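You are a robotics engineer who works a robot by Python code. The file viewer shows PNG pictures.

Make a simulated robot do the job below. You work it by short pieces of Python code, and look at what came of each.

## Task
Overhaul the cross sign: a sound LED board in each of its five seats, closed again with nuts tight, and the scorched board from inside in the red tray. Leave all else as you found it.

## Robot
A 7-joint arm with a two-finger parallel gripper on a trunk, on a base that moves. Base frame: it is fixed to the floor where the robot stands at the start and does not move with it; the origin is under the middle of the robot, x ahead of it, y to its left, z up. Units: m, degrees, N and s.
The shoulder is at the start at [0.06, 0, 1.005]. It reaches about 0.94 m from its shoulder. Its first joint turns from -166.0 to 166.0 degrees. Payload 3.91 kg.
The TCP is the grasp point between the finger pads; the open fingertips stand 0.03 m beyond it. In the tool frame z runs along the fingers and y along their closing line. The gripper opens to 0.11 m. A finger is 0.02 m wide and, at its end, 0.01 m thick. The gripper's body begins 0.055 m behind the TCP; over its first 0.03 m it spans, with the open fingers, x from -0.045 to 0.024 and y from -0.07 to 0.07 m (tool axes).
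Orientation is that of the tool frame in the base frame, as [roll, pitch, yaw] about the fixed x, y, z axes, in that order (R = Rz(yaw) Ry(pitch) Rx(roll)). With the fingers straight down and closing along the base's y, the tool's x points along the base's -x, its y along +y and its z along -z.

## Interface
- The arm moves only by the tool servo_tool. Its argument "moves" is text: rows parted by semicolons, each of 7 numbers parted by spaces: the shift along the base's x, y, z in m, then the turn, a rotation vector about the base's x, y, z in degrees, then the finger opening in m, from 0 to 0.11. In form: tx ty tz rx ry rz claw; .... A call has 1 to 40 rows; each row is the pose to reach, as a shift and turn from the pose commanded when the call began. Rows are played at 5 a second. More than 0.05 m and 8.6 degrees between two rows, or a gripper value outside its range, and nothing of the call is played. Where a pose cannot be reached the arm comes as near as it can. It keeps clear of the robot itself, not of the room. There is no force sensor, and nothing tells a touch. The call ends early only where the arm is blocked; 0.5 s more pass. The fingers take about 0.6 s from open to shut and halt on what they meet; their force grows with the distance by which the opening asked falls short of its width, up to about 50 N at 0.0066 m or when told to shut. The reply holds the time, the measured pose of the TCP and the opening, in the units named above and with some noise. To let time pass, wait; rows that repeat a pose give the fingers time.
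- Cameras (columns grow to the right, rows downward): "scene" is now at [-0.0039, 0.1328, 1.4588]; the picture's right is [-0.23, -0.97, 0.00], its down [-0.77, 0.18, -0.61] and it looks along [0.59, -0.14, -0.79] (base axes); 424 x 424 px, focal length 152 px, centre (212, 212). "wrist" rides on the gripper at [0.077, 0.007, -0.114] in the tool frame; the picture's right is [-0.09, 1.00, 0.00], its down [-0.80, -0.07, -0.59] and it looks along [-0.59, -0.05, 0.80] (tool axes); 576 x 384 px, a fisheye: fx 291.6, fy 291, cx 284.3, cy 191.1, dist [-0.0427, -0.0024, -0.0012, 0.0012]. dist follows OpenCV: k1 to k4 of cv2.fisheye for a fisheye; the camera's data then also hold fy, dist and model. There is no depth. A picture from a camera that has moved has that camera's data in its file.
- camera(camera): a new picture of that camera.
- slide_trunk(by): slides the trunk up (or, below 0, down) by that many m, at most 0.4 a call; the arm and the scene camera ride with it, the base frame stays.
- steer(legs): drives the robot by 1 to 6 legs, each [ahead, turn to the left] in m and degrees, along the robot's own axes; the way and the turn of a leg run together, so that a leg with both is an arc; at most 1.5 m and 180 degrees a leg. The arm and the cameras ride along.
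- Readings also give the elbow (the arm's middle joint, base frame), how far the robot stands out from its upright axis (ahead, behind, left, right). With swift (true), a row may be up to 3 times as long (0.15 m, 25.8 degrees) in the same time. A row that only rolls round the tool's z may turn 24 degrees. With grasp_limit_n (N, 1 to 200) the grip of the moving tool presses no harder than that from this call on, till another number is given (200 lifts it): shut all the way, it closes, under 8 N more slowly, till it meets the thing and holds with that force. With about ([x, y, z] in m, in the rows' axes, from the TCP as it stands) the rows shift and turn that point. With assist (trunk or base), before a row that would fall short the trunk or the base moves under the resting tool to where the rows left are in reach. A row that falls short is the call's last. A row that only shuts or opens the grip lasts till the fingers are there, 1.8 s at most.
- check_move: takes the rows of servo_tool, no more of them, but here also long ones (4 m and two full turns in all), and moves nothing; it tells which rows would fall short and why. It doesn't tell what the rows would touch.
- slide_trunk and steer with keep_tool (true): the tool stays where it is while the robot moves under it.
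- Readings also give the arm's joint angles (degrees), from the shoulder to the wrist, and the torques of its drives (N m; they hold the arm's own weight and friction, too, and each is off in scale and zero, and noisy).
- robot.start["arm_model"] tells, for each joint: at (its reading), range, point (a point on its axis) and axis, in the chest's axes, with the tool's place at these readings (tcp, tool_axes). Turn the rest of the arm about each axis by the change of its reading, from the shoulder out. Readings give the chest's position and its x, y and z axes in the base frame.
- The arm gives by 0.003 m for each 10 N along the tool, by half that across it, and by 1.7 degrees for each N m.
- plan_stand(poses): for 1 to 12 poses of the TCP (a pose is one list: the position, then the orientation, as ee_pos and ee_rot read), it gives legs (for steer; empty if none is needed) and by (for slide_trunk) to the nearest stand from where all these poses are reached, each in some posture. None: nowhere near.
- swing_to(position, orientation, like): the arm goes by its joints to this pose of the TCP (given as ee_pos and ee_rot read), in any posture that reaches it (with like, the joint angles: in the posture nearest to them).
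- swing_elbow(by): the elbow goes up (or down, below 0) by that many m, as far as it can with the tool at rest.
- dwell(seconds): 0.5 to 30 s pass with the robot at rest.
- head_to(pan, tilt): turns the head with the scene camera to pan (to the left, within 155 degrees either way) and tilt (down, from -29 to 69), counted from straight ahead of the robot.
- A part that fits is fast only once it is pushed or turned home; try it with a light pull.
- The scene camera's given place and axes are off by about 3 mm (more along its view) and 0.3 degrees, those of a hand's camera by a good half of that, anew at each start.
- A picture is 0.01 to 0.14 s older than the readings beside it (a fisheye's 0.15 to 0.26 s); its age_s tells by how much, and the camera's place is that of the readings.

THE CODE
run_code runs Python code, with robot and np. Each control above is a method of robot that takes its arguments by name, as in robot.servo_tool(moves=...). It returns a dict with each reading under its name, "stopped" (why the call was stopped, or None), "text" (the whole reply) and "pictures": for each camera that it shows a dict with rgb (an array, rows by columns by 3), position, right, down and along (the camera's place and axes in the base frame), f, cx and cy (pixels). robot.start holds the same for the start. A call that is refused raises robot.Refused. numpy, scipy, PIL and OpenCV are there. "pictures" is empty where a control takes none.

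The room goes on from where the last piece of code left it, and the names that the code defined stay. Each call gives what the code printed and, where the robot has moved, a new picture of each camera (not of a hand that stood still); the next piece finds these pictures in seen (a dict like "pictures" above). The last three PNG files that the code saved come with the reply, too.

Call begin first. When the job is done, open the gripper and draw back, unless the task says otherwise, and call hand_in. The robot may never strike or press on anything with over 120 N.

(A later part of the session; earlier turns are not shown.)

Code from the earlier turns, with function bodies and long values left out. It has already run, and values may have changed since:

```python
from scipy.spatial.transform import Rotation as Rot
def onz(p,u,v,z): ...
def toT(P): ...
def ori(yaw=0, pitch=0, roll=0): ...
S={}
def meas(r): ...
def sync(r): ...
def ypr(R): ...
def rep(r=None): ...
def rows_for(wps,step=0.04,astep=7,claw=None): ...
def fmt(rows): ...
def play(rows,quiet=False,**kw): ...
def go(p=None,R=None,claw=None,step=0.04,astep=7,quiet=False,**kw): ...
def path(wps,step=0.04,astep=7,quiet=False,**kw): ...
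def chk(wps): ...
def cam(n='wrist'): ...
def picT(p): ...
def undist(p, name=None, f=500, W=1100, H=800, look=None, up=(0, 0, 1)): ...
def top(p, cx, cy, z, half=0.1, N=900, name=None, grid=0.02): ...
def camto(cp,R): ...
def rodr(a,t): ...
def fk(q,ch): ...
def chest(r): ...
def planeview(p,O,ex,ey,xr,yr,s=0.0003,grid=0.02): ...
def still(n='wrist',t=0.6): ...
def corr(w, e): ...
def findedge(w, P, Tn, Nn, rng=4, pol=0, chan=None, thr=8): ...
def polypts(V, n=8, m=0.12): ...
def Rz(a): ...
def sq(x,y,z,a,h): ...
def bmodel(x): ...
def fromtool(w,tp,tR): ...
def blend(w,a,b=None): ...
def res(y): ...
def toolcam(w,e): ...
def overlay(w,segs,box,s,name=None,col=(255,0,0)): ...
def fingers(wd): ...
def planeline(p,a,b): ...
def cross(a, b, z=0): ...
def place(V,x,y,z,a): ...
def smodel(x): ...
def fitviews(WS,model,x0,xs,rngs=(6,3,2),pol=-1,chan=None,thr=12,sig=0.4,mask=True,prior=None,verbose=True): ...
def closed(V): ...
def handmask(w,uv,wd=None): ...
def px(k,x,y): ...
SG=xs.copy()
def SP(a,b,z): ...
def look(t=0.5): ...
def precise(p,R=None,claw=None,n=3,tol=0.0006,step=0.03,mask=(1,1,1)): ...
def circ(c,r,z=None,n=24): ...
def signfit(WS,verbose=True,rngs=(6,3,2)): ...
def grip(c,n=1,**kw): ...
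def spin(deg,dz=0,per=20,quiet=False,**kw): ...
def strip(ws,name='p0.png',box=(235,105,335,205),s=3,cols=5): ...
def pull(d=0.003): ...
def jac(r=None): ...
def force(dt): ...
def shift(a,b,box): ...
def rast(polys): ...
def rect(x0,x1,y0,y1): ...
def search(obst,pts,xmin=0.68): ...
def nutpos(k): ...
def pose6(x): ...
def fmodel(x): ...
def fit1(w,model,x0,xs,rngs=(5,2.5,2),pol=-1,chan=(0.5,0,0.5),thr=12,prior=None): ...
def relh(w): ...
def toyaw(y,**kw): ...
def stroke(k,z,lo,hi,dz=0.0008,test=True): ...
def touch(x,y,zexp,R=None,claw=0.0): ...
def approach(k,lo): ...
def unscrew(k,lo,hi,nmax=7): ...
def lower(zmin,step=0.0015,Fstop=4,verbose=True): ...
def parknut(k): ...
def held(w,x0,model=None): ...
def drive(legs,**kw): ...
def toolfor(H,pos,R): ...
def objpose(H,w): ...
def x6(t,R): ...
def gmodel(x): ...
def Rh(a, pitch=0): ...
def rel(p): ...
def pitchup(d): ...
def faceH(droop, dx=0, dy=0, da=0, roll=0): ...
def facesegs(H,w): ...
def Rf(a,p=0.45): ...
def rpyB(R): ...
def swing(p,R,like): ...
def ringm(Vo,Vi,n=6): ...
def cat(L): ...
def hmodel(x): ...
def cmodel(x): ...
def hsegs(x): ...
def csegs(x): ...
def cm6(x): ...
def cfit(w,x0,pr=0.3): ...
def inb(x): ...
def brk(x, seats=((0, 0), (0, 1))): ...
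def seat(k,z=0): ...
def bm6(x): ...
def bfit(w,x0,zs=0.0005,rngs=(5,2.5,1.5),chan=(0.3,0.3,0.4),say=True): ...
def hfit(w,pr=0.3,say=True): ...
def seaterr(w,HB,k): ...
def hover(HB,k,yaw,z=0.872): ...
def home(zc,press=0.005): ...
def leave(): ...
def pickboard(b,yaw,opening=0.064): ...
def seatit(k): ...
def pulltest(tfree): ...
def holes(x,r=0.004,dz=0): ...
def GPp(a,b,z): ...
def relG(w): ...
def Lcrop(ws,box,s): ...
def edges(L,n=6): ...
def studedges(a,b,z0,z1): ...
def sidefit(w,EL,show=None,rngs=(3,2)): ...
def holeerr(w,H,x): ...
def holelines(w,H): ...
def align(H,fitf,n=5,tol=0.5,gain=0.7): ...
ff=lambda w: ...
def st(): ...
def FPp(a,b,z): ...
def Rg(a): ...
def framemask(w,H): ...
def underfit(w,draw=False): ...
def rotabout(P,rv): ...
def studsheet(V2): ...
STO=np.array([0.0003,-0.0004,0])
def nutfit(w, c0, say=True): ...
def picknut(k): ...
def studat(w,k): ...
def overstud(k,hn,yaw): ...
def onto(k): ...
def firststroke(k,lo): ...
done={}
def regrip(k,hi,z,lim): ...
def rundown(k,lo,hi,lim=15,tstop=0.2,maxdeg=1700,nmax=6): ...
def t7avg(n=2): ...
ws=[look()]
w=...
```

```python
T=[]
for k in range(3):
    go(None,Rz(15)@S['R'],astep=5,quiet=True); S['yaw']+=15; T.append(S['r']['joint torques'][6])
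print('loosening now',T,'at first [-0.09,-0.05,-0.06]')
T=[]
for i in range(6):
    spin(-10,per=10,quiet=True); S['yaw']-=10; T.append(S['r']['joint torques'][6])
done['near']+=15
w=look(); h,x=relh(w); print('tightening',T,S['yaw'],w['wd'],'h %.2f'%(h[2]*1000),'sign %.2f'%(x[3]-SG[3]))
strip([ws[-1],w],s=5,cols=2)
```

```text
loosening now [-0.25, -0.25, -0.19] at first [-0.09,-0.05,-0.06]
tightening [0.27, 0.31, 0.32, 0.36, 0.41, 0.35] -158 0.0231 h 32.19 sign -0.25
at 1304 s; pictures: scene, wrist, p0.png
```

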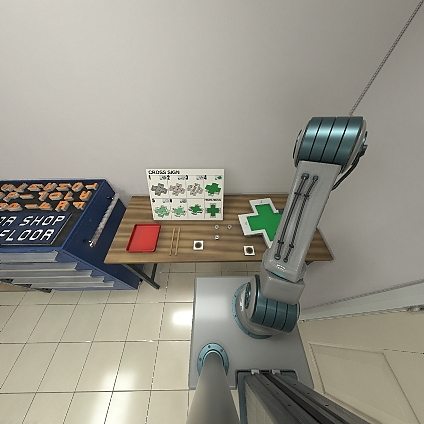

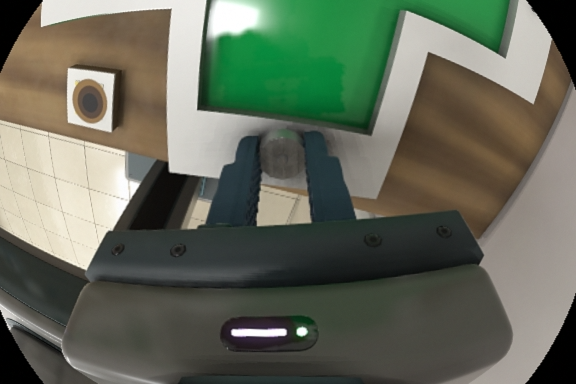

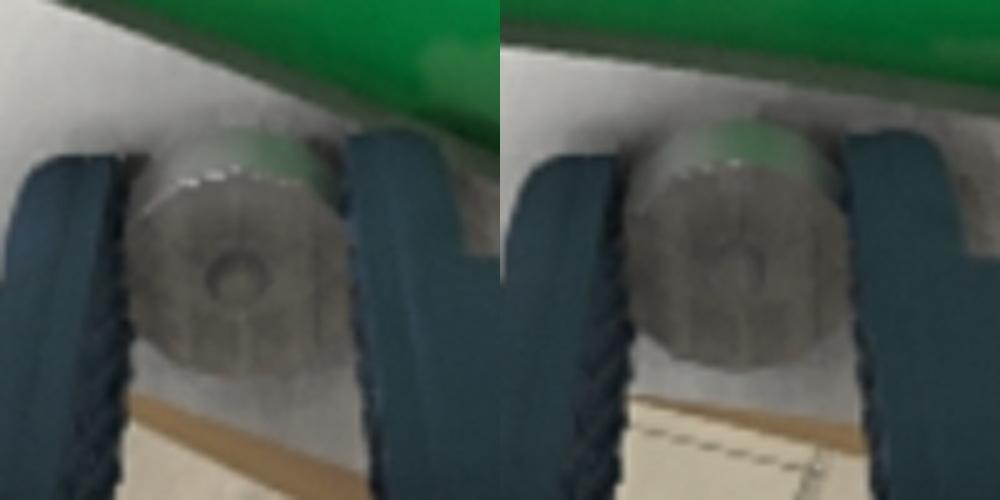

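```python
def offnut():
    grip(0.04,2,quiet=True); go(S['p']+[0,0,0.02],step=0.007,quiet=True); go([*S['p'][:2],0.96],quiet=True)
offnut()
hn,w0=picknut('left'); w=overstud('far',hn,140)
ws,tfree,h=onto('far'); strip([w0]+ws[-7:],cols=4)
```

```text
nut [ 0.8298 -0.0951  0.834 ] r 3.2 n 24 in tool [-1.3 -1.9 37. ]
nut [ 0.8302 -0.0952  0.834 ] r 3.2 n 24 in tool [ 0.2  0.3 19.5]
nut [ 0.8301 -0.0955  0.834 ] r 3.2 n 24 in tool [ 0.4 -0.2 19.3]
width 0.0229 zt 0.019309068064516932
nut [ 0.978  -0.2999  0.9089] r 3.5 n 24 in tool [ 0.3 -0.1 19.3]
  to stud mm [ 1.5 -1.7] frame [-0.3 -0.7  1.2]
nut [ 0.9793 -0.3007  0.9083] r 3.5 n 24 in tool [ 0.3 -0.1 19.3]
  to stud mm [ 0.3 -0.7] frame [-0.3 -0.4  0.6]
nut [ 0.9798 -0.3009  0.9083] r 3.5 n 24 in tool [ 0.3 -0.1 19.3]
  to stud mm [0.3 0.4] frame [0.2 0.5 1. ]
[(0.9261, 0.1), (0.9238, 0.2), (0.9214, -0.1), (0.9195, -0.0), (0.9163, -0.7), (0.9152, 0.1), (0.9133, 0.1), (0.9112, 0.4), (0.9112, -5.2)] h 36.4 F [ 3.5 -0.1 -5.2]
at 1336 s; pictures: scene, wrist, p0.png
```

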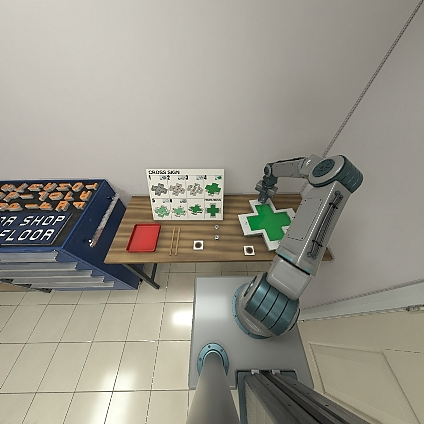

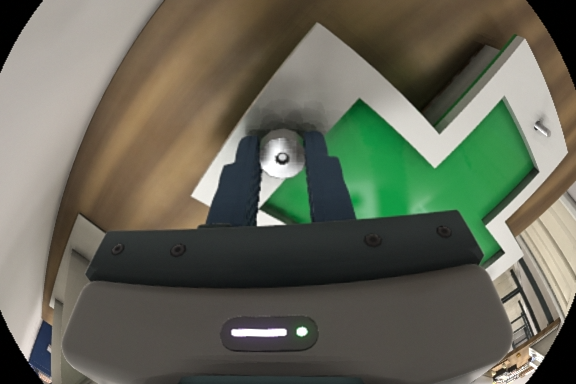

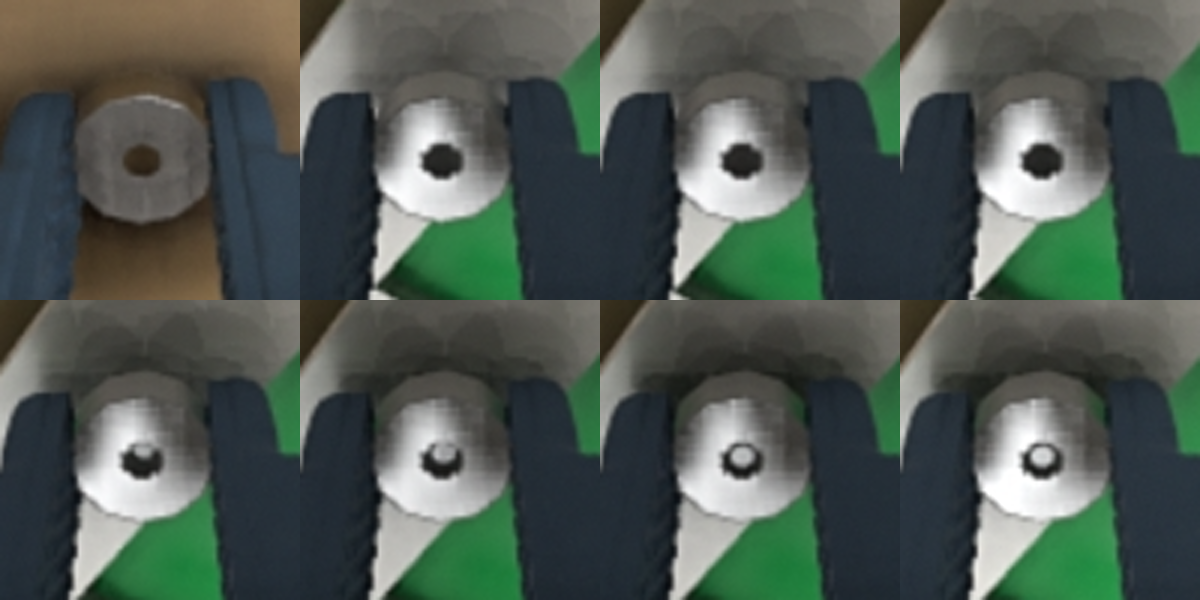

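```python
def rundown(k,lo,hi,lim=40,tstop=0.31,maxdeg=1640,nmax=7):
    for n in range(nmax):
        x=regrip(k,hi,0.9062+max(0,0.0037-done[k]/360000),lim); T=[]
        while S['yaw']>lo+1 and done[k]<maxdeg:
            d=min(S['yaw']-lo,90 if done[k]<1200 else 30 if done[k]<1420 else 12)
            spin(-d,-d/360000,per=15,quiet=True); S['yaw']-=d; done[k]+=d; t7=S['r']['joint torques'][6]; T.append(t7)
            if abs(t7)>tstop: break
        w=look(); h,x=relh(w)
        print(k,done[k],'t7',T,'h %.1f'%(h[2]*1000),'w',w['wd'],'sign',((x[:3]-SG[:3])*1000).round(1),round(x[3]-SG[3],2))
        if abs(T[-1])>tstop or done[k]>=maxdeg: return w
    return w
caught,ws=firststroke('far',-145)
if caught:
    w=rundown('far',-145,140); ws.append(w)
strip(ws,s=4,cols=4)
```

```text
far h 36.4 -> 35.7 pulled 35.8 t7 0.03 caught
far 570 t7 [-0.01, 0.05, 0.06, 0.0] h 35.6 w 0.0246 sign [ 0.2  1.3 -0.4] -0.28
far 855 t7 [0.03, 0.05, -0.02, 0.07] h 34.5 w 0.0244 sign [ 2.7 -0.5  2.6] 0.4
far 1140 t7 [0.09, 0.03, -0.03, 0.0] h 34.1 w 0.0231 sign [0.2 0.7 0.4] -0.23
far 1425 t7 [0.05, 0.06, 0.07, 0.07, -0.01, -0.02, 0.09, 0.05] h 33.3 w 0.0231 sign [ 2.2 -0.6  2.4] 0.41
far 1557 t7 [0.1, 0.09, -0.03, 0.12, 0.17, 0.2, 0.17, 0.25, 0.24, 0.31, 0.33] h 33.3 w 0.0232 sign [-1.   0.4  0.7] -0.17
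at 1409 s; pictures: scene, wrist, p0.png
```

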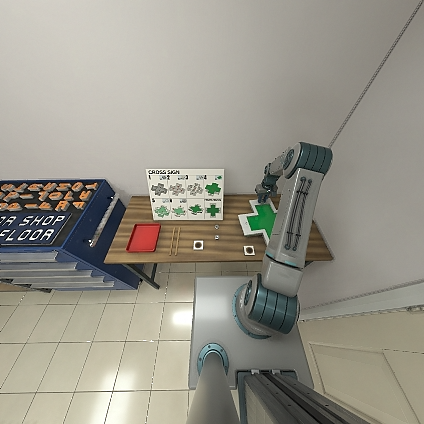

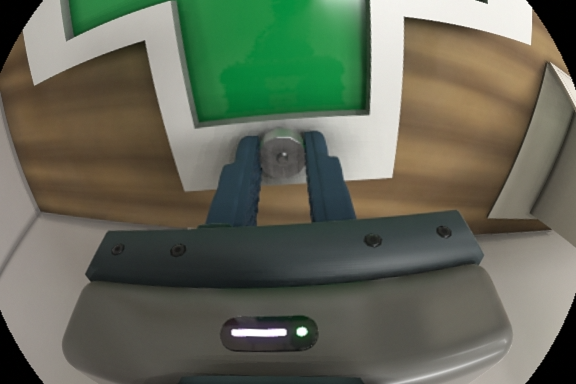

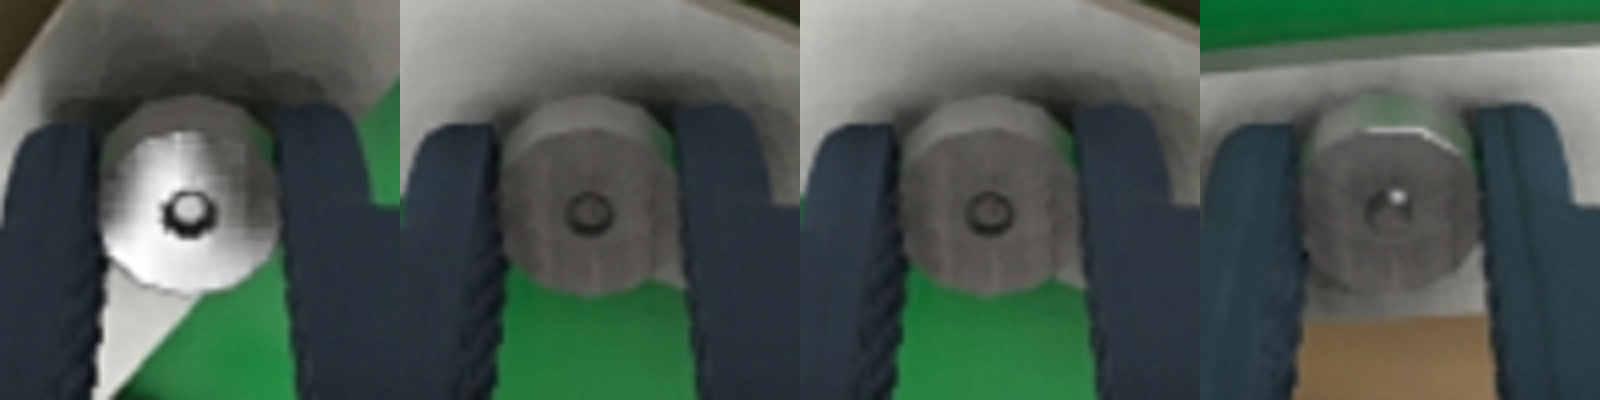

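```python
offnut()
hn,w0=picknut('far'); w=overstud('left',hn,120)
ws,tfree,h=onto('left'); strip([w0]+ws[-7:],cols=4); print('nut bottom above frame mm',(h[2]-hn[2]-0.014)*1000)
```

```text
nut [ 0.8296 -0.0206  0.834 ] r 3.2 n 24 in tool [-1.  -1.  39.3]
nut [ 0.8297 -0.0201  0.834 ] r 3.2 n 24 in tool [-0.3 -1.6 18.3]
nut [ 0.8304 -0.0183  0.834 ] r 3.2 n 24 in tool [-1.1 -0.2 18.8]
width 0.023 zt 0.01879468525622141
nut [ 0.8204 -0.1794  0.9081] r 3.6 n 24 in tool [-1.1 -0.1 18.8]
  to stud mm [ 1.6 -3.6] frame [ 1.3 -1.2  0.1]
nut [ 0.8202 -0.1811  0.9074] r 3.6 n 24 in tool [-1.1 -0.2 18.8]
  to stud mm [ 1.  -1.1] frame [ 0.5 -0.4 -0.4]
nut [ 0.821  -0.1828  0.9092] r 3.6 n 24 in tool [-1.1 -0.1 18.8]
  to stud mm [-0.1 -0.1] frame [ 0.2 -1.   0.7]
[(0.9253, 1.1), (0.9242, 0.7), (0.9212, 0.5), (0.9204, 0.5), (0.9175, 0.6), (0.9153, 1.3), (0.9139, 1.3), (0.9117, 1.3), (0.9098, 0.9), (0.9098, -4.9)] h 36.1 F [ 0.5 -0.5 -4.9]
nut bottom above frame mm 3.302819633328397
at 1439 s; pictures: scene, wrist, p0.png
```

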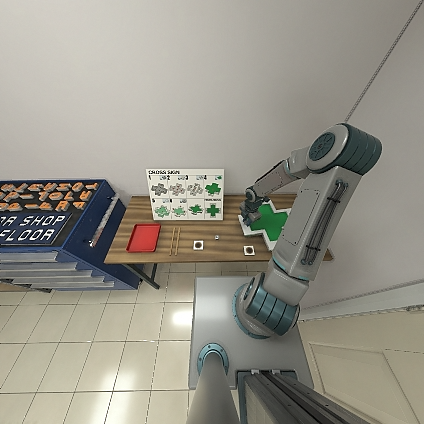

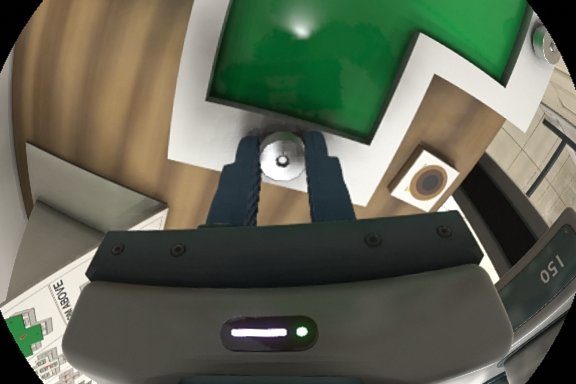

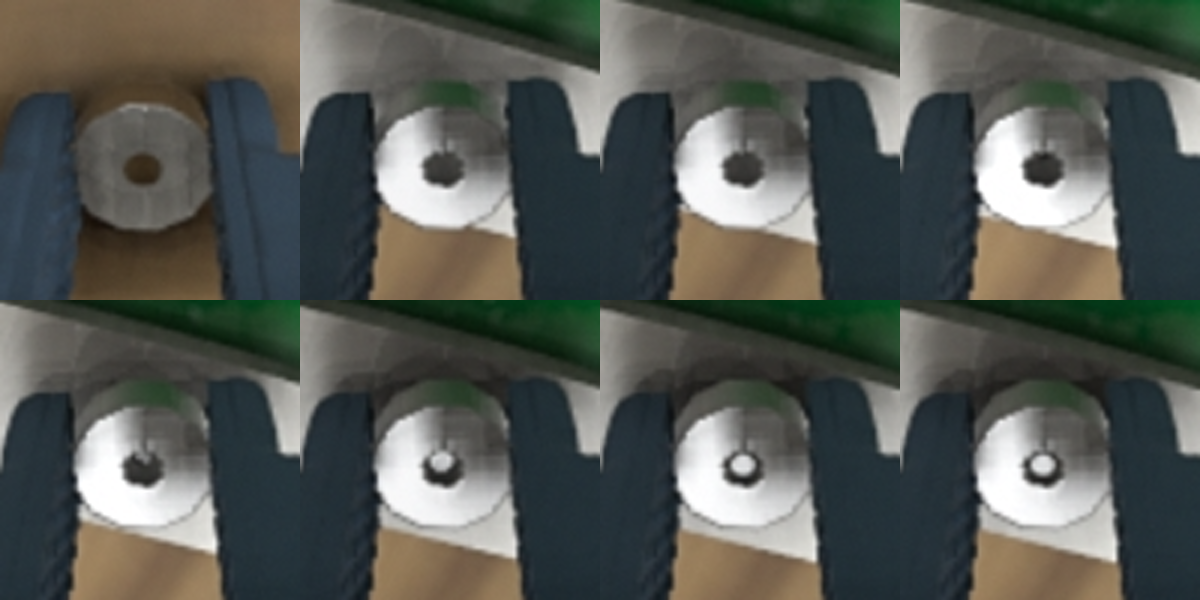

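```python
def firststroke(k,lo,hn):
    w=look(); h0,_=relh(w)
    go([*S['p'][:2],w['tp'][2]-0.0015],quiet=True)
    hi=S['yaw']; off=S['R']@[hn[0],hn[1],0]; c=S['p']+off; n=int(np.ceil((hi-lo)/8))
    rows=[(c-Rz((lo-hi)*i/n)@off+[0,0,-0.0005*i/n],Rz((lo-hi)*i/n)@S['R'],S['claw']) for i in range(1,n+1)]
    for j in range(0,n,19): play(rows[j:j+19],quiet=True)
    S['yaw']=lo
    wb=look(); hb,x=relh(wb); p0=S['p'].copy(); t7=S['r']['joint torques'][6]
    go([*p0[:2],wb['tp'][2]+0.003],quiet=True); wc=look(); hc,_=relh(wc); go([*p0[:2],wb['tp'][2]],quiet=True)
    caught=hc[2]-hb[2]<0.001
    print(k,'h %.1f -> %.1f pulled %.1f'%(h0[2]*1000,hb[2]*1000,hc[2]*1000),'t7',t7,'caught' if caught else 'NOT CAUGHT'); done[k]=hi-lo
    return caught,[w,wb,wc]
caught,ws=firststroke('left',-165,hn)
if caught:
    w=rundown('left',-165,120); ws.append(w)
strip(ws,s=4,cols=4)
```

```text
left h 36.1 -> 35.3 pulled 35.4 t7 0.03 caught
left 570 t7 [0.04, 0.07, 0.08, -0.02] h 36.2 w 0.0245 sign [ 0.6 -0.2  1.1] -0.03
left 855 t7 [0.03, -0.01, 0.04, -0.01] h 36.0 w 0.0248 sign [ 0.4 -1.1  0.7] 0.02
left 1140 t7 [0.04, -0.02, 0.07, 0.06] h 33.5 w 0.0233 sign [ 1.1 -0.2  0.3] 0.03
left 1425 t7 [0.08, -0.05, -0.03, 0.0, -0.01, 0.05, 0.02, 0.01] h 33.6 w 0.0232 sign [ 0.1 -0.9  0.7] -0.05
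left 1569 t7 [0.09, 0.06, 0.0, 0.06, 0.07, 0.13, 0.18, 0.2, 0.23, 0.3, 0.29, 0.33] h 32.7 w 0.0233 sign [-0.9  0.5  0.2] -0.21
at 1518 s; pictures: scene, wrist, p0.png
```

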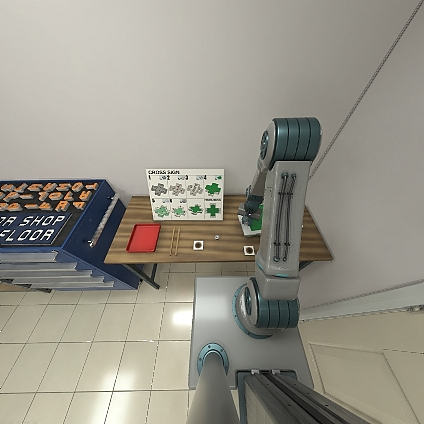

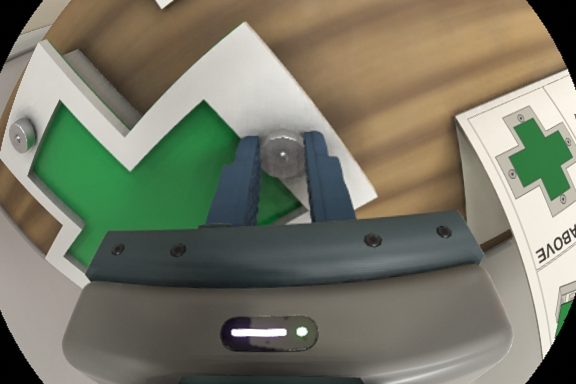

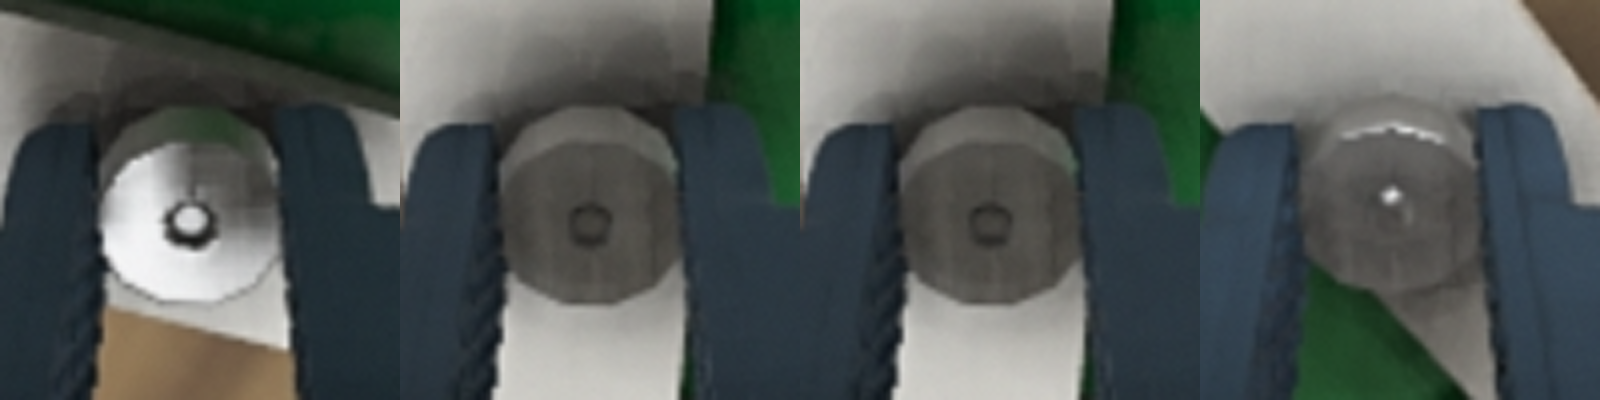

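```python
w=look(); rep(); print(S['yaw'],S['claw'],done,S['p'],w['tp'],ypr(w['tR']).round(1))
print(relh(w))
```

```text
t 1518.6 p [ 0.8204 -0.1829  0.9075] ypr [-24.3   0.3  -0.1] err [-0.9 -0.3  2.5] w 0.0233 q [0.6, 33.5, -4.9, 124.2, 6.7, 22.2, 12.7] tq [-1.78, -16.34, 0.7, -2.31, 0.13, 0.69, 0.14] stop None
-24 0.0 {'near': 1588, 'far': 1557, 'left': 1569} [ 0.8214 -0.1826  0.905 ] [ 0.8204 -0.1822  0.907 ] [-24.3   0.3  -0.1]
(array([0.0006, 0.1392, 0.0327]), array([ 0.8397, -0.32  ,  0.874 ,  8.2123,  0.1346,  0.0205]))
at 1519 s; pictures: scene, wrist
```

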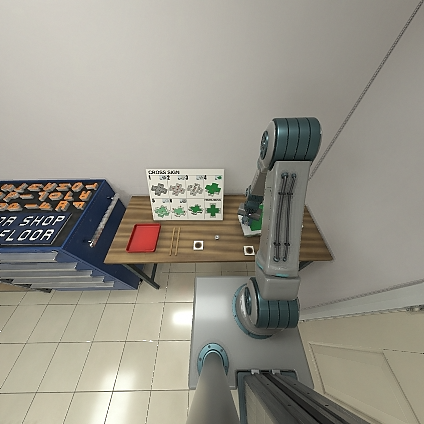

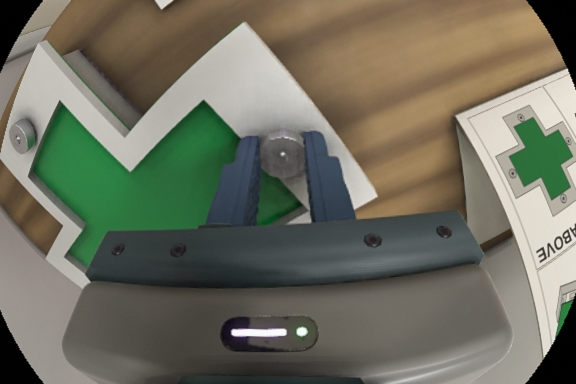

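```python
offnut()
hn,w0=picknut('right'); w=overstud('right',hn,25)
ws,tfree,h=onto('right'); strip([w0]+ws[-7:],cols=4); print('nut bottom above frame mm',(h[2]-hn[2]-0.014)*1000)
```

```text
nut [ 0.7623 -0.0195  0.834 ] r 3.2 n 24 in tool [-1.3 -1.4 39.7]
nut [ 0.763 -0.02   0.834] r 3.2 n 24 in tool [-1.4 -0.3 19.1]
nut [ 0.7625 -0.0211  0.834 ] r 3.2 n 24 in tool [-1.2 -0.2 18.5]
width 0.023 zt 0.018473119409515015
nut [ 0.8639 -0.4564  0.9102] r 3.5 n 8 in tool [-5.   0.1 18.5]
  to stud mm [-3.2 -2.5] frame [-0.1  1.1  0.1]
nut [ 0.8613 -0.4597  0.9107] r 3.2 n 11 in tool [-5.  -0.2 18.5]
  to stud mm [-0.8  0.4] frame [-0.3  0.6  0.6]
nut [ 0.8616 -0.4602  0.9107] r 2.9 n 13 in tool [-5.  -0.8 18.5]
  to stud mm [-1.1  0.8] frame [-0.3  0.6  0.6]
nut [ 0.8618 -0.4597  0.9102] r 2.3 n 13 in tool [-5.  -1.4 18.5]
  to stud mm [-0.5  0.3] frame [0.6 0.6 0.1]
[(0.9273, 0.5), (0.9248, 0.6), (0.9231, 0.8), (0.9215, 0.6), (0.9202, -2.5), (0.9202, -6.3)] h 46.5 F [ 0.8 -0.6 -6.3]
nut bottom above frame mm 14.060574975998744
at 1545 s; pictures: scene, wrist, p0.png
```

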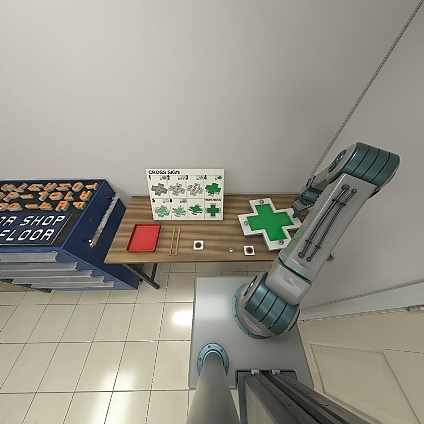

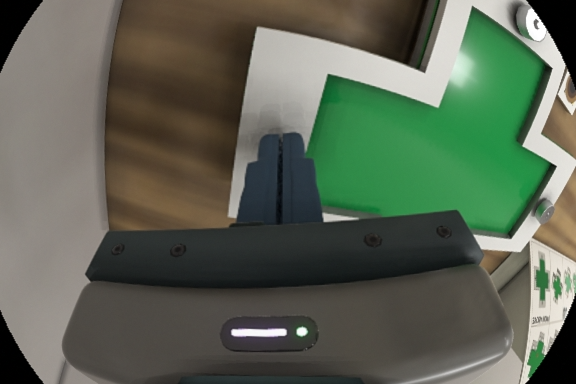

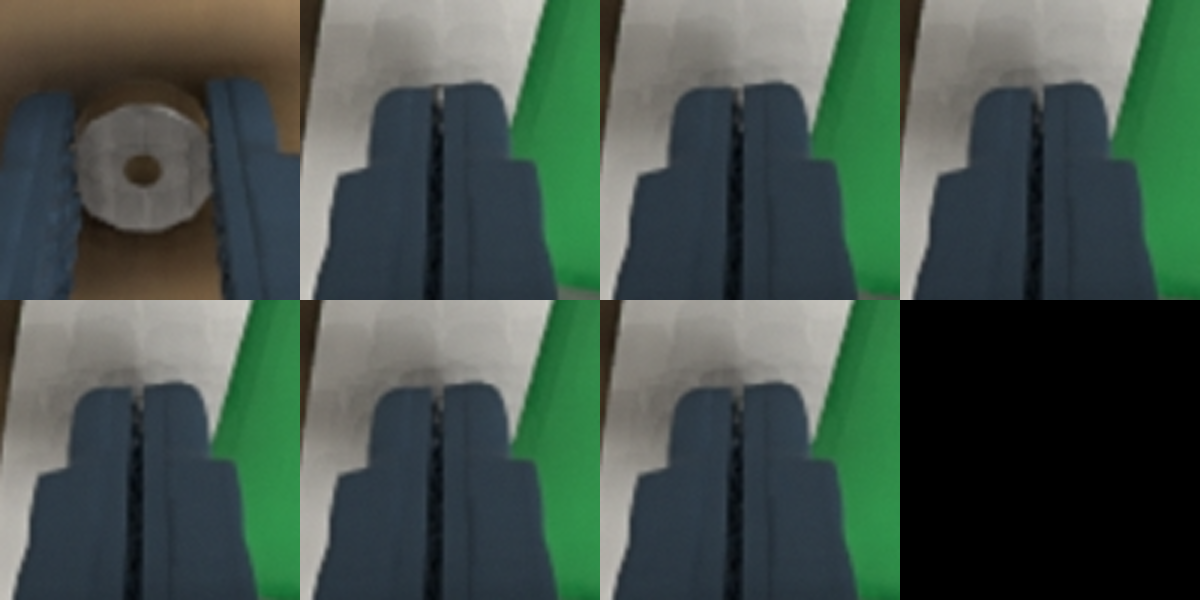

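```python
sc=picT(seen['scene']); PN=onz(sc,231,250,0.83); print(PN)
go([*S['p'][:2],0.98],step=0.015,quiet=True)
go((0.72,-0.09,0.98),ori(0,0),0.06,quiet=True); S['yaw']=0
go((PN[0]+0.01,PN[1],0.92),quiet=True); wn1=look()
top(wn1,PN[0],PN[1],0.83,0.07,800,'p0.png',0.01)
go((PN[0],PN[1],0.92),ori(-70,0),astep=8,quiet=True); S['yaw']=-70; wn2=look()
top(wn2,PN[0],PN[1],0.83,0.07,800,'p1.png',0.01)
```

```text
[ 0.6843 -0.0955  0.83  ]
!! time: 1551.8
ee_pos: [0.6506, -0.2494, 0.9223]
ee_rot: [-179.9, -0.4, 132.0]
gripper_width: 0.06
joint angles: [-14.0, 22.2, -3.8, 146.7, 7.8, 11.5, 37.0]
joint torques: [-0.69, -10.75, -0.05, -1.78, -0.04, -0.07, 0.07]
elbow: [0.5462, -0.2382, 1.4652]
out of reach, approached as far as the arm can: row 5 (row 5: joint 4 at its end (1 is at the shoulder); short by 0.003 m and 4.0 degrees)
joints allow a turn about the tool's z of: [200.0, -290.0]
trunk travel left (down, up): [-0.57, 0.04]
robot x, y, heading: [0.31, -0.2201, -14.0]
stands out: [0.389, 0.258, 0.258, 0.258]
chest position: [0.3101, -0.2183, 1.1248]
chest axes: [[0.9707, -0.2403, 0.0], [0.2403, 0.9707, -0.0001], [0.0, 0.0001, 1.0]]
head pan, tilt: [-0.1, 52.0]
at 1552 s; pictures: scene, wrist, p0.png, p1.png
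```

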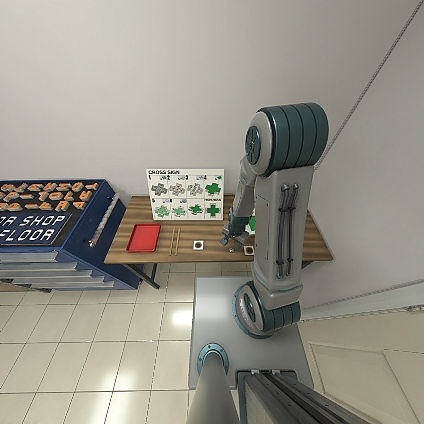

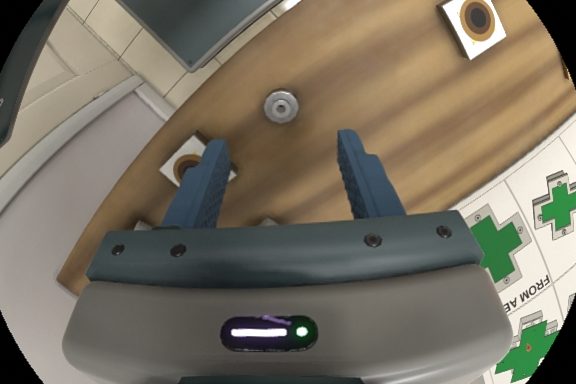

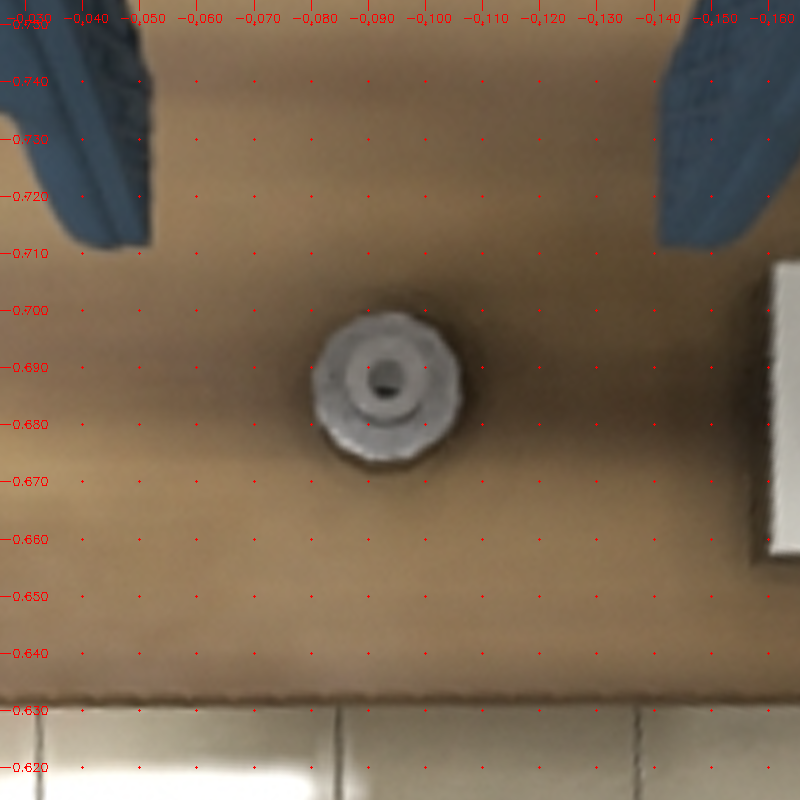

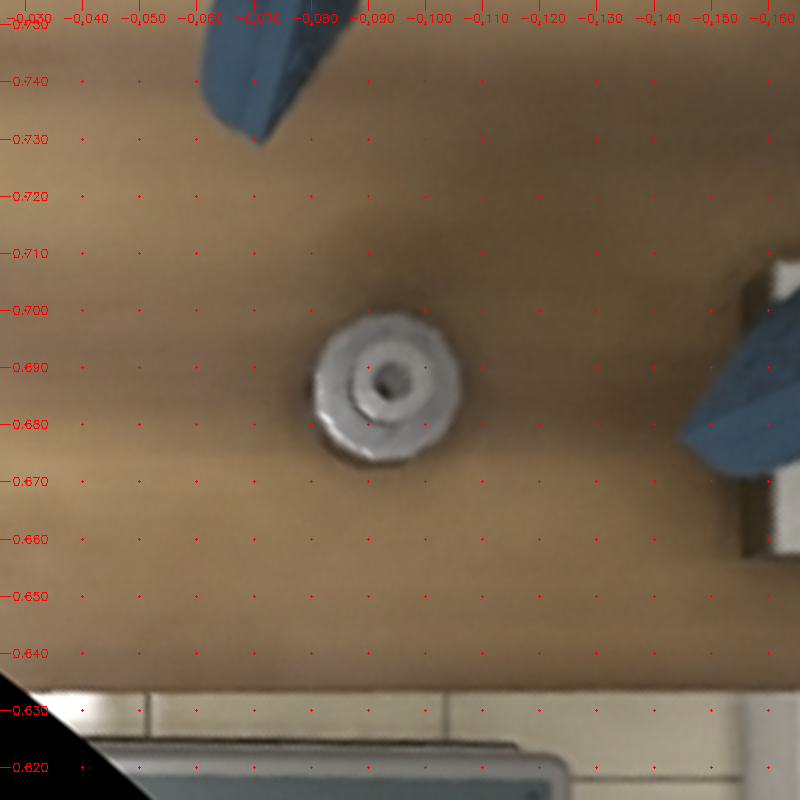

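```python
NF=np.array([0.6865,-0.0932])
sync(S['r']); S['claw']=0.06
go((0.78,-0.10,1.02),quiet=True); go((0.80,-0.12,1.13),ori(0,0),0.045,astep=8,quiet=True); S['yaw']=0
drive([[-0.42,0]])
r=robot.slide_trunk(by=-0.18); sync(r); print(chest(r)[0])
Rdn=ori(0,88); Rup=Rdn@Rot.from_euler('z',180,degrees=True).as_matrix()
print(Rup)
okk=False
for like in([45,45,55,125,10,-65,130],[-45,45,-55,125,-10,-65,-130],[0,20,0,125,0,-60,170]):
    try: swing((0.50,-0.093,0.96),Rup,like); okk=True; break
    except robot.Refused as e: print(e)
print(okk,S['r']['text'][-420:])
```

```text
chest [-0.0734 -0.1369  1.1257] -0.7 None
t 1557.7 p [ 0.3741 -0.1145  1.129 ] ypr [0.1 0.1 0.1] err [0. 0. 0.] w 0.045 q [-9.0, 6.1, -5.3, 118.2, 0.8, 55.7, 2.3] tq [-0.7, -10.69, 0.09, -6.15, -0.13, -0.09, 0.03] stop None
[-0.0734 -0.1359  0.9468]
[[ 0.0349  0.      0.9994]
 [ 0.     -1.      0.    ]
 [ 0.9994  0.     -0.0349]]
t 1564.2 p [ 0.4995 -0.0915  0.9601] ypr [-178.   -88.     1.8] err [0. 0. 0.] w 0.045 q [49.7, 43.8, 69.1, 141.7, 10.5, -76.8, 136.9] tq [-0.47, -12.28, 5.85, -2.53, -0.79, -0.87, 0.04] stop None
[ 0.1898 -0.3243  1.2113]
True 8, 69.1, 141.7, 10.5, -76.8, 136.9]
joint torques: [-0.47, -12.28, 5.85, -2.53, -0.79, -0.87, 0.04]
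elbow: [0.1107, -0.3591, 1.2113]
trunk travel left (down, up): [-0.39, 0.22]
robot x, y, heading: [-0.1052, -0.1198, -14.1]
stands out: [0.603, 0.259, 0.258, 0.265]
chest position: [-0.1026, -0.1154, 0.9453]
chest axes: [[0.9709, -0.2395, 0.0], [0.2395, 0.9709, 0.0001], [-0.0001, 0.0, 1.0]]
head pan, tilt: [-0.1, 52.0]
at 1564 s; pictures: scene, wrist
```

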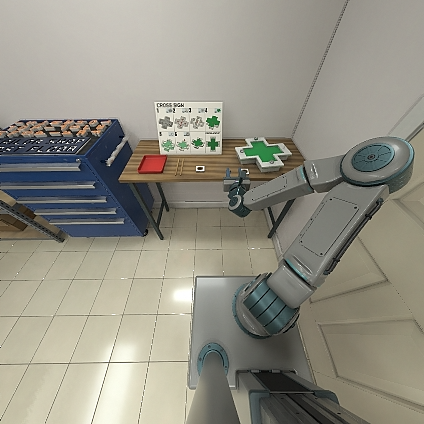

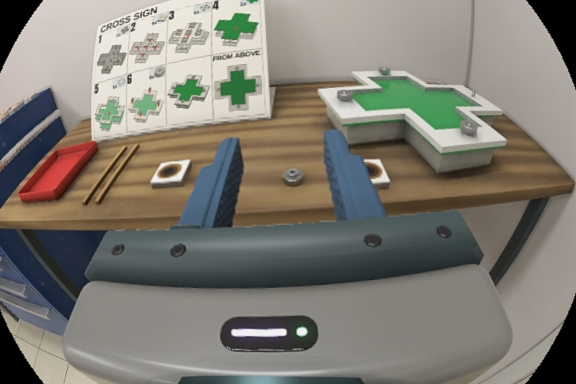

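```python
def rolled(R,a): return R@Rot.from_euler('z',a,degrees=True).as_matrix()
P0=np.array([NF[0]-0.020,NF[1],0.832])
wps=[((0.60,NF[1],0.90),Rup),((P0[0],P0[1],0.86),),(P0,),((P0[0],P0[1],0.856),),(None,rolled(Rup,-60)),(None,rolled(Rup,-120)),(None,rolled(Rup,-170))]
chk(wps)
go((0.585,NF[1],0.87),Rup,step=0.02); print(toT(S['r']['elbow']))
for a in(-60,-120,-180):
    go(None,rolled(Rup,a),astep=8); print(toT(S['r']['elbow']))
for a in(-120,-60,0):
    go(None,rolled(Rup,a),astep=8,quiet=a!=0)
print(toT(S['r']['elbow']))
```

```text
every row is in reach
t 1566.2 p [ 0.5856 -0.0951  0.8706] ypr [-175.3  -88.     4.5] err [ 0.6 -1.9  0.6] w 0.045 q [39.1, 60.5, 55.6, 125.7, -1.5, -76.2, 134.2] tq [-0.17, -17.52, 7.79, -1.4, -0.81, -0.78, 0.04] stop None
[ 0.2679 -0.3351  1.1151]
t 1568.1 p [ 0.587  -0.0946  0.8705] ypr [-91.  -30.   87.7] err [ 2.  -1.4  0.5] w 0.045 q [24.3, 48.1, 36.6, 125.5, 2.1, -76.1, 93.3] tq [-0.9, -17.88, 4.42, -2.86, -0.54, -1.01, 0.05] stop None
[ 0.27   -0.2473  1.1761]
t 1570.8 p [ 0.5858 -0.0946  0.8698] ypr [-89.   29.8  88. ] err [ 0.8 -1.4 -0.2] w 0.045 q [8.6, 42.6, 17.8, 125.5, 4.4, -75.8, 47.1] tq [-0.36, -18.03, 2.17, -2.96, -0.45, -1.11, 0.09] stop None
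[ 0.2668 -0.1708  1.2   ]
t 1572.9 p [ 0.5854 -0.0942  0.8701] ypr [ 2.  88.2 -1.8] err [ 0.4 -1.   0.1] w 0.045 q [-6.6, 40.9, 0.1, 125.6, 6.1, -74.6, -1.6] tq [-1.04, -18.03, 0.03, -3.46, -0.22, -1.31, -0.01] stop None
[ 0.2606 -0.1071  1.2082]
t 1578.8 p [ 0.5843 -0.0947  0.8705] ypr [170.8 -88.1  -9. ] err [-0.7 -1.5  0.5] w 0.045 q [38.9, 60.6, 55.6, 125.7, -1.2, -76.8, 134.6] tq [-0.69, -17.04, 7.59, -1.6, -0.87, -0.98, 0.05] stop None
[ 0.2686 -0.3315  1.114 ]
at 1579 s; pictures: scene, wrist
```

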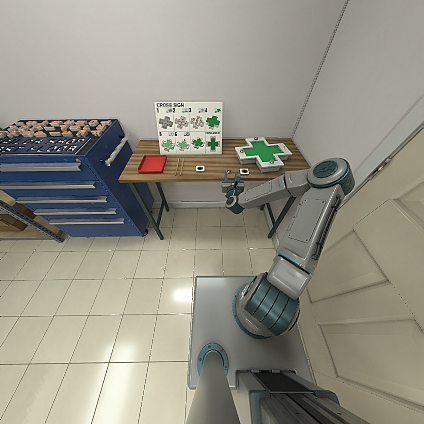

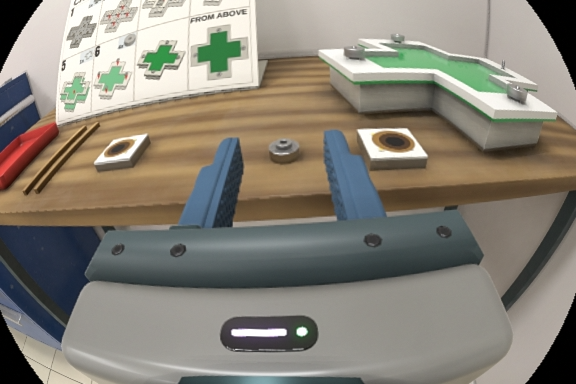

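```python
import inspect
print(S['p'],S['R'],S['claw'],P0,NF)
rep()
w=look()
from PIL import Image
Image.fromarray(w['rgb']).resize((1152,768)).save('w.png')
```

```text
[ 0.585  -0.0932  0.87  ] [[ 0.0349  0.      0.9994]
 [ 0.     -1.      0.    ]
 [ 0.9994  0.     -0.0349]] 0.045 [ 0.6665 -0.0932  0.832 ] [ 0.6865 -0.0932]
t 1578.8 p [ 0.5843 -0.0947  0.8705] ypr [170.8 -88.1  -9. ] err [-0.7 -1.5  0.5] w 0.045 q [38.9, 60.6, 55.6, 125.7, -1.2, -76.8, 134.6] tq [-0.69, -17.04, 7.59, -1.6, -0.87, -0.98, 0.05] stop None
at 1579 s; pictures: scene, wrist, w.png
```

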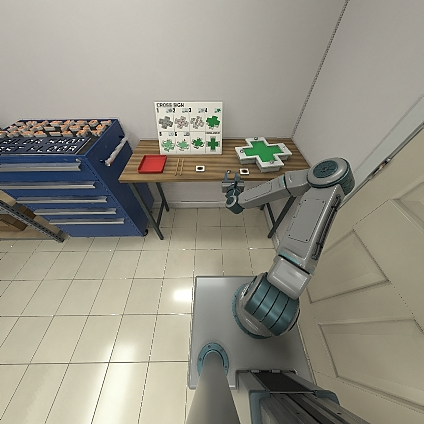

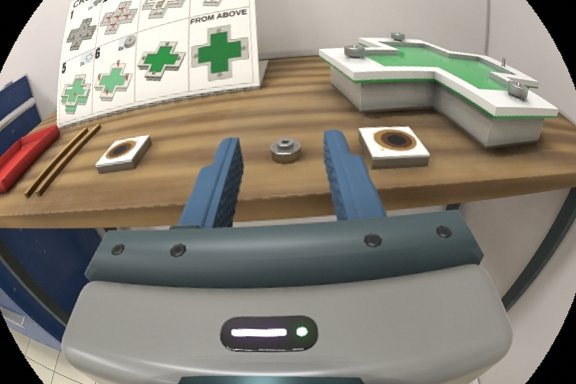

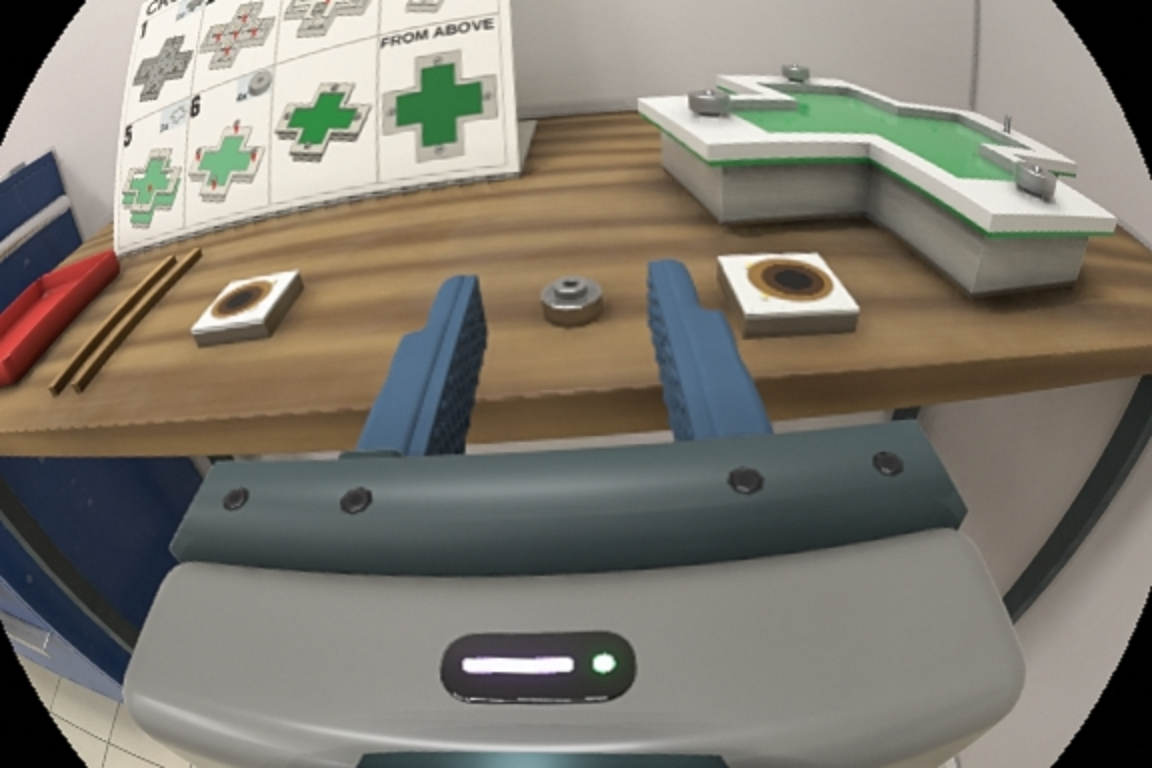

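```python
go((0.6665,-0.0932,0.86),Rup,0.045,step=0.02)
w=look(); print(w['tp'], w['tR'].round(3))
c=nutfit(w,np.r_[NF,0.834])
go((0.6665,-0.0932,0.842),Rup,0.045,step=0.006)
w2=look(); print(w2['tp']); c=nutfit(w2,c)
a=np.hstack([w['rgb'][80:280,180:400],w2['rgb'][80:280,180:400]])
Image.fromarray(a).resize((1320,600),Image.BICUBIC).save('w.png')
```

```text
t 1580.6 p [ 0.6667 -0.094   0.8589] ypr [174.5 -88.   -5.3] err [ 0.2 -0.8 -1.1] w 0.045 q [34.2, 65.4, 54.1, 109.5, -2.0, -66.7, 133.4] tq [-0.3, -19.7, 8.33, -2.13, -0.81, -0.84, 0.01] stop None
[ 0.6661 -0.0943  0.8592] [[ 0.032 -0.003  0.999]
 [-0.004 -1.    -0.003]
 [ 0.999 -0.004 -0.032]]
nut [ 0.6863 -0.0936  0.834 ] r 3.1 n 24 in tool [-24.5  -0.7  21. ]
t 1582.0 p [ 0.6663 -0.095   0.8423] ypr [174.6 -88.1  -5.2] err [-0.2 -1.8  0.3] w 0.045 q [33.4, 67.0, 52.4, 108.9, -3.7, -67.7, 134.5] tq [-0.77, -20.07, 8.28, -2.44, -0.95, -0.93, 0.04] stop None
[ 0.6666 -0.095   0.8428]
nut [ 0.6884 -0.0932  0.834 ] r 3.1 n 24 in tool [-8.1 -1.8 22.1]
at 1583 s; pictures: scene, wrist, w.png
```

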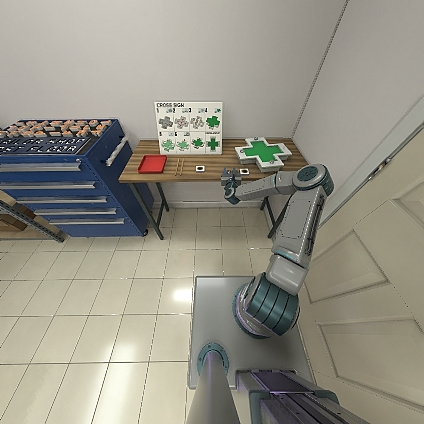

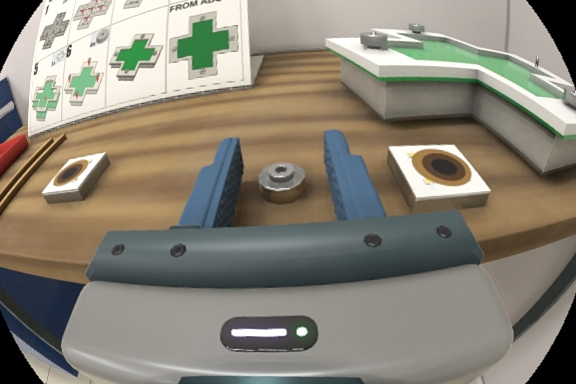

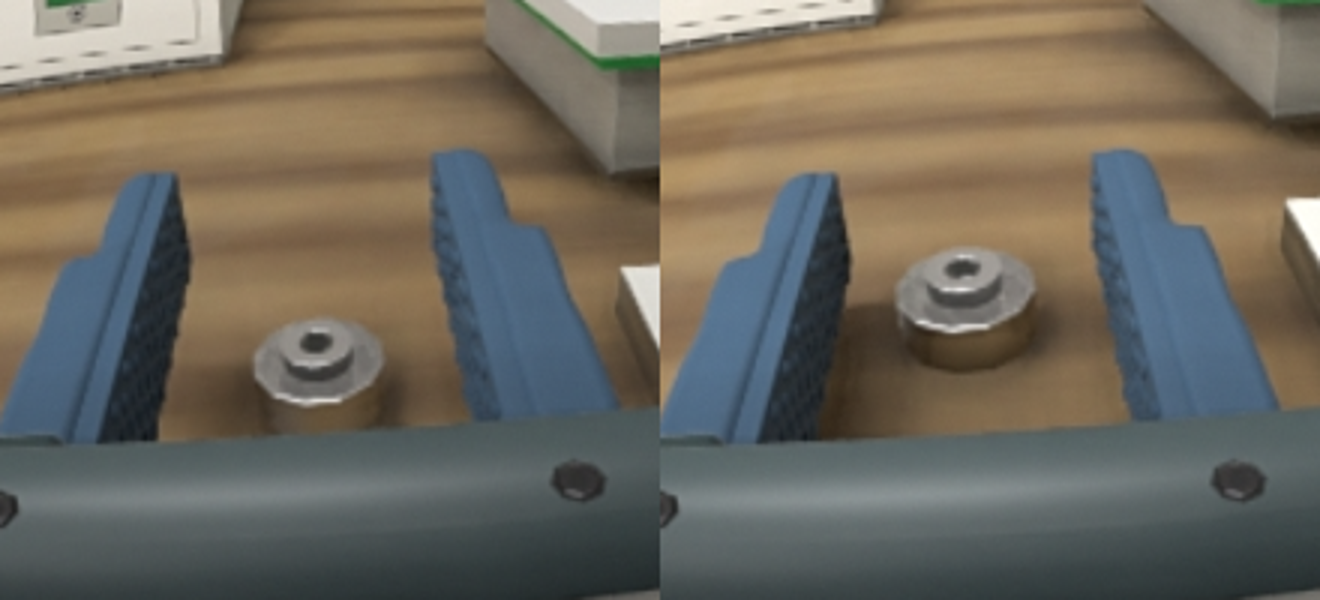

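```python
go((0.672,-0.0920,0.840),Rup,0.045,step=0.006)
w=lower(0.8315,step=0.002,Fstop=3)
print(w['tp'],w['tR'].round(3)); c=nutfit(w,c)
Image.fromarray(w['rgb'][80:280,180:400]).resize((880,800),Image.BICUBIC).save('w.png')
```

```text
t 1583.1 p [ 0.6719 -0.0949  0.8399] ypr [174.6 -88.1  -5.2] err [-0.1 -2.9 -0.1] w 0.045 q [33.0, 67.5, 52.3, 107.8, -3.8, -67.2, 134.4] tq [-0.74, -19.82, 8.24, -2.04, -0.8, -0.95, -0.03] stop None
[(0.838, 0.8376, 0.1), (0.836, 0.8353, 0.2), (0.834, 0.8337, 0.2), (0.832, 0.8308, 0.1)]
[ 0.672  -0.0939  0.8308] [[ 0.032 -0.002  0.999]
 [-0.004 -1.    -0.002]
 [ 0.999 -0.004 -0.032]]
nut [ 0.686 -0.094  0.834] r 3.0 n 24 in tool [ 3.6  0.1 13.9]
at 1588 s; pictures: scene, wrist, w.png
```

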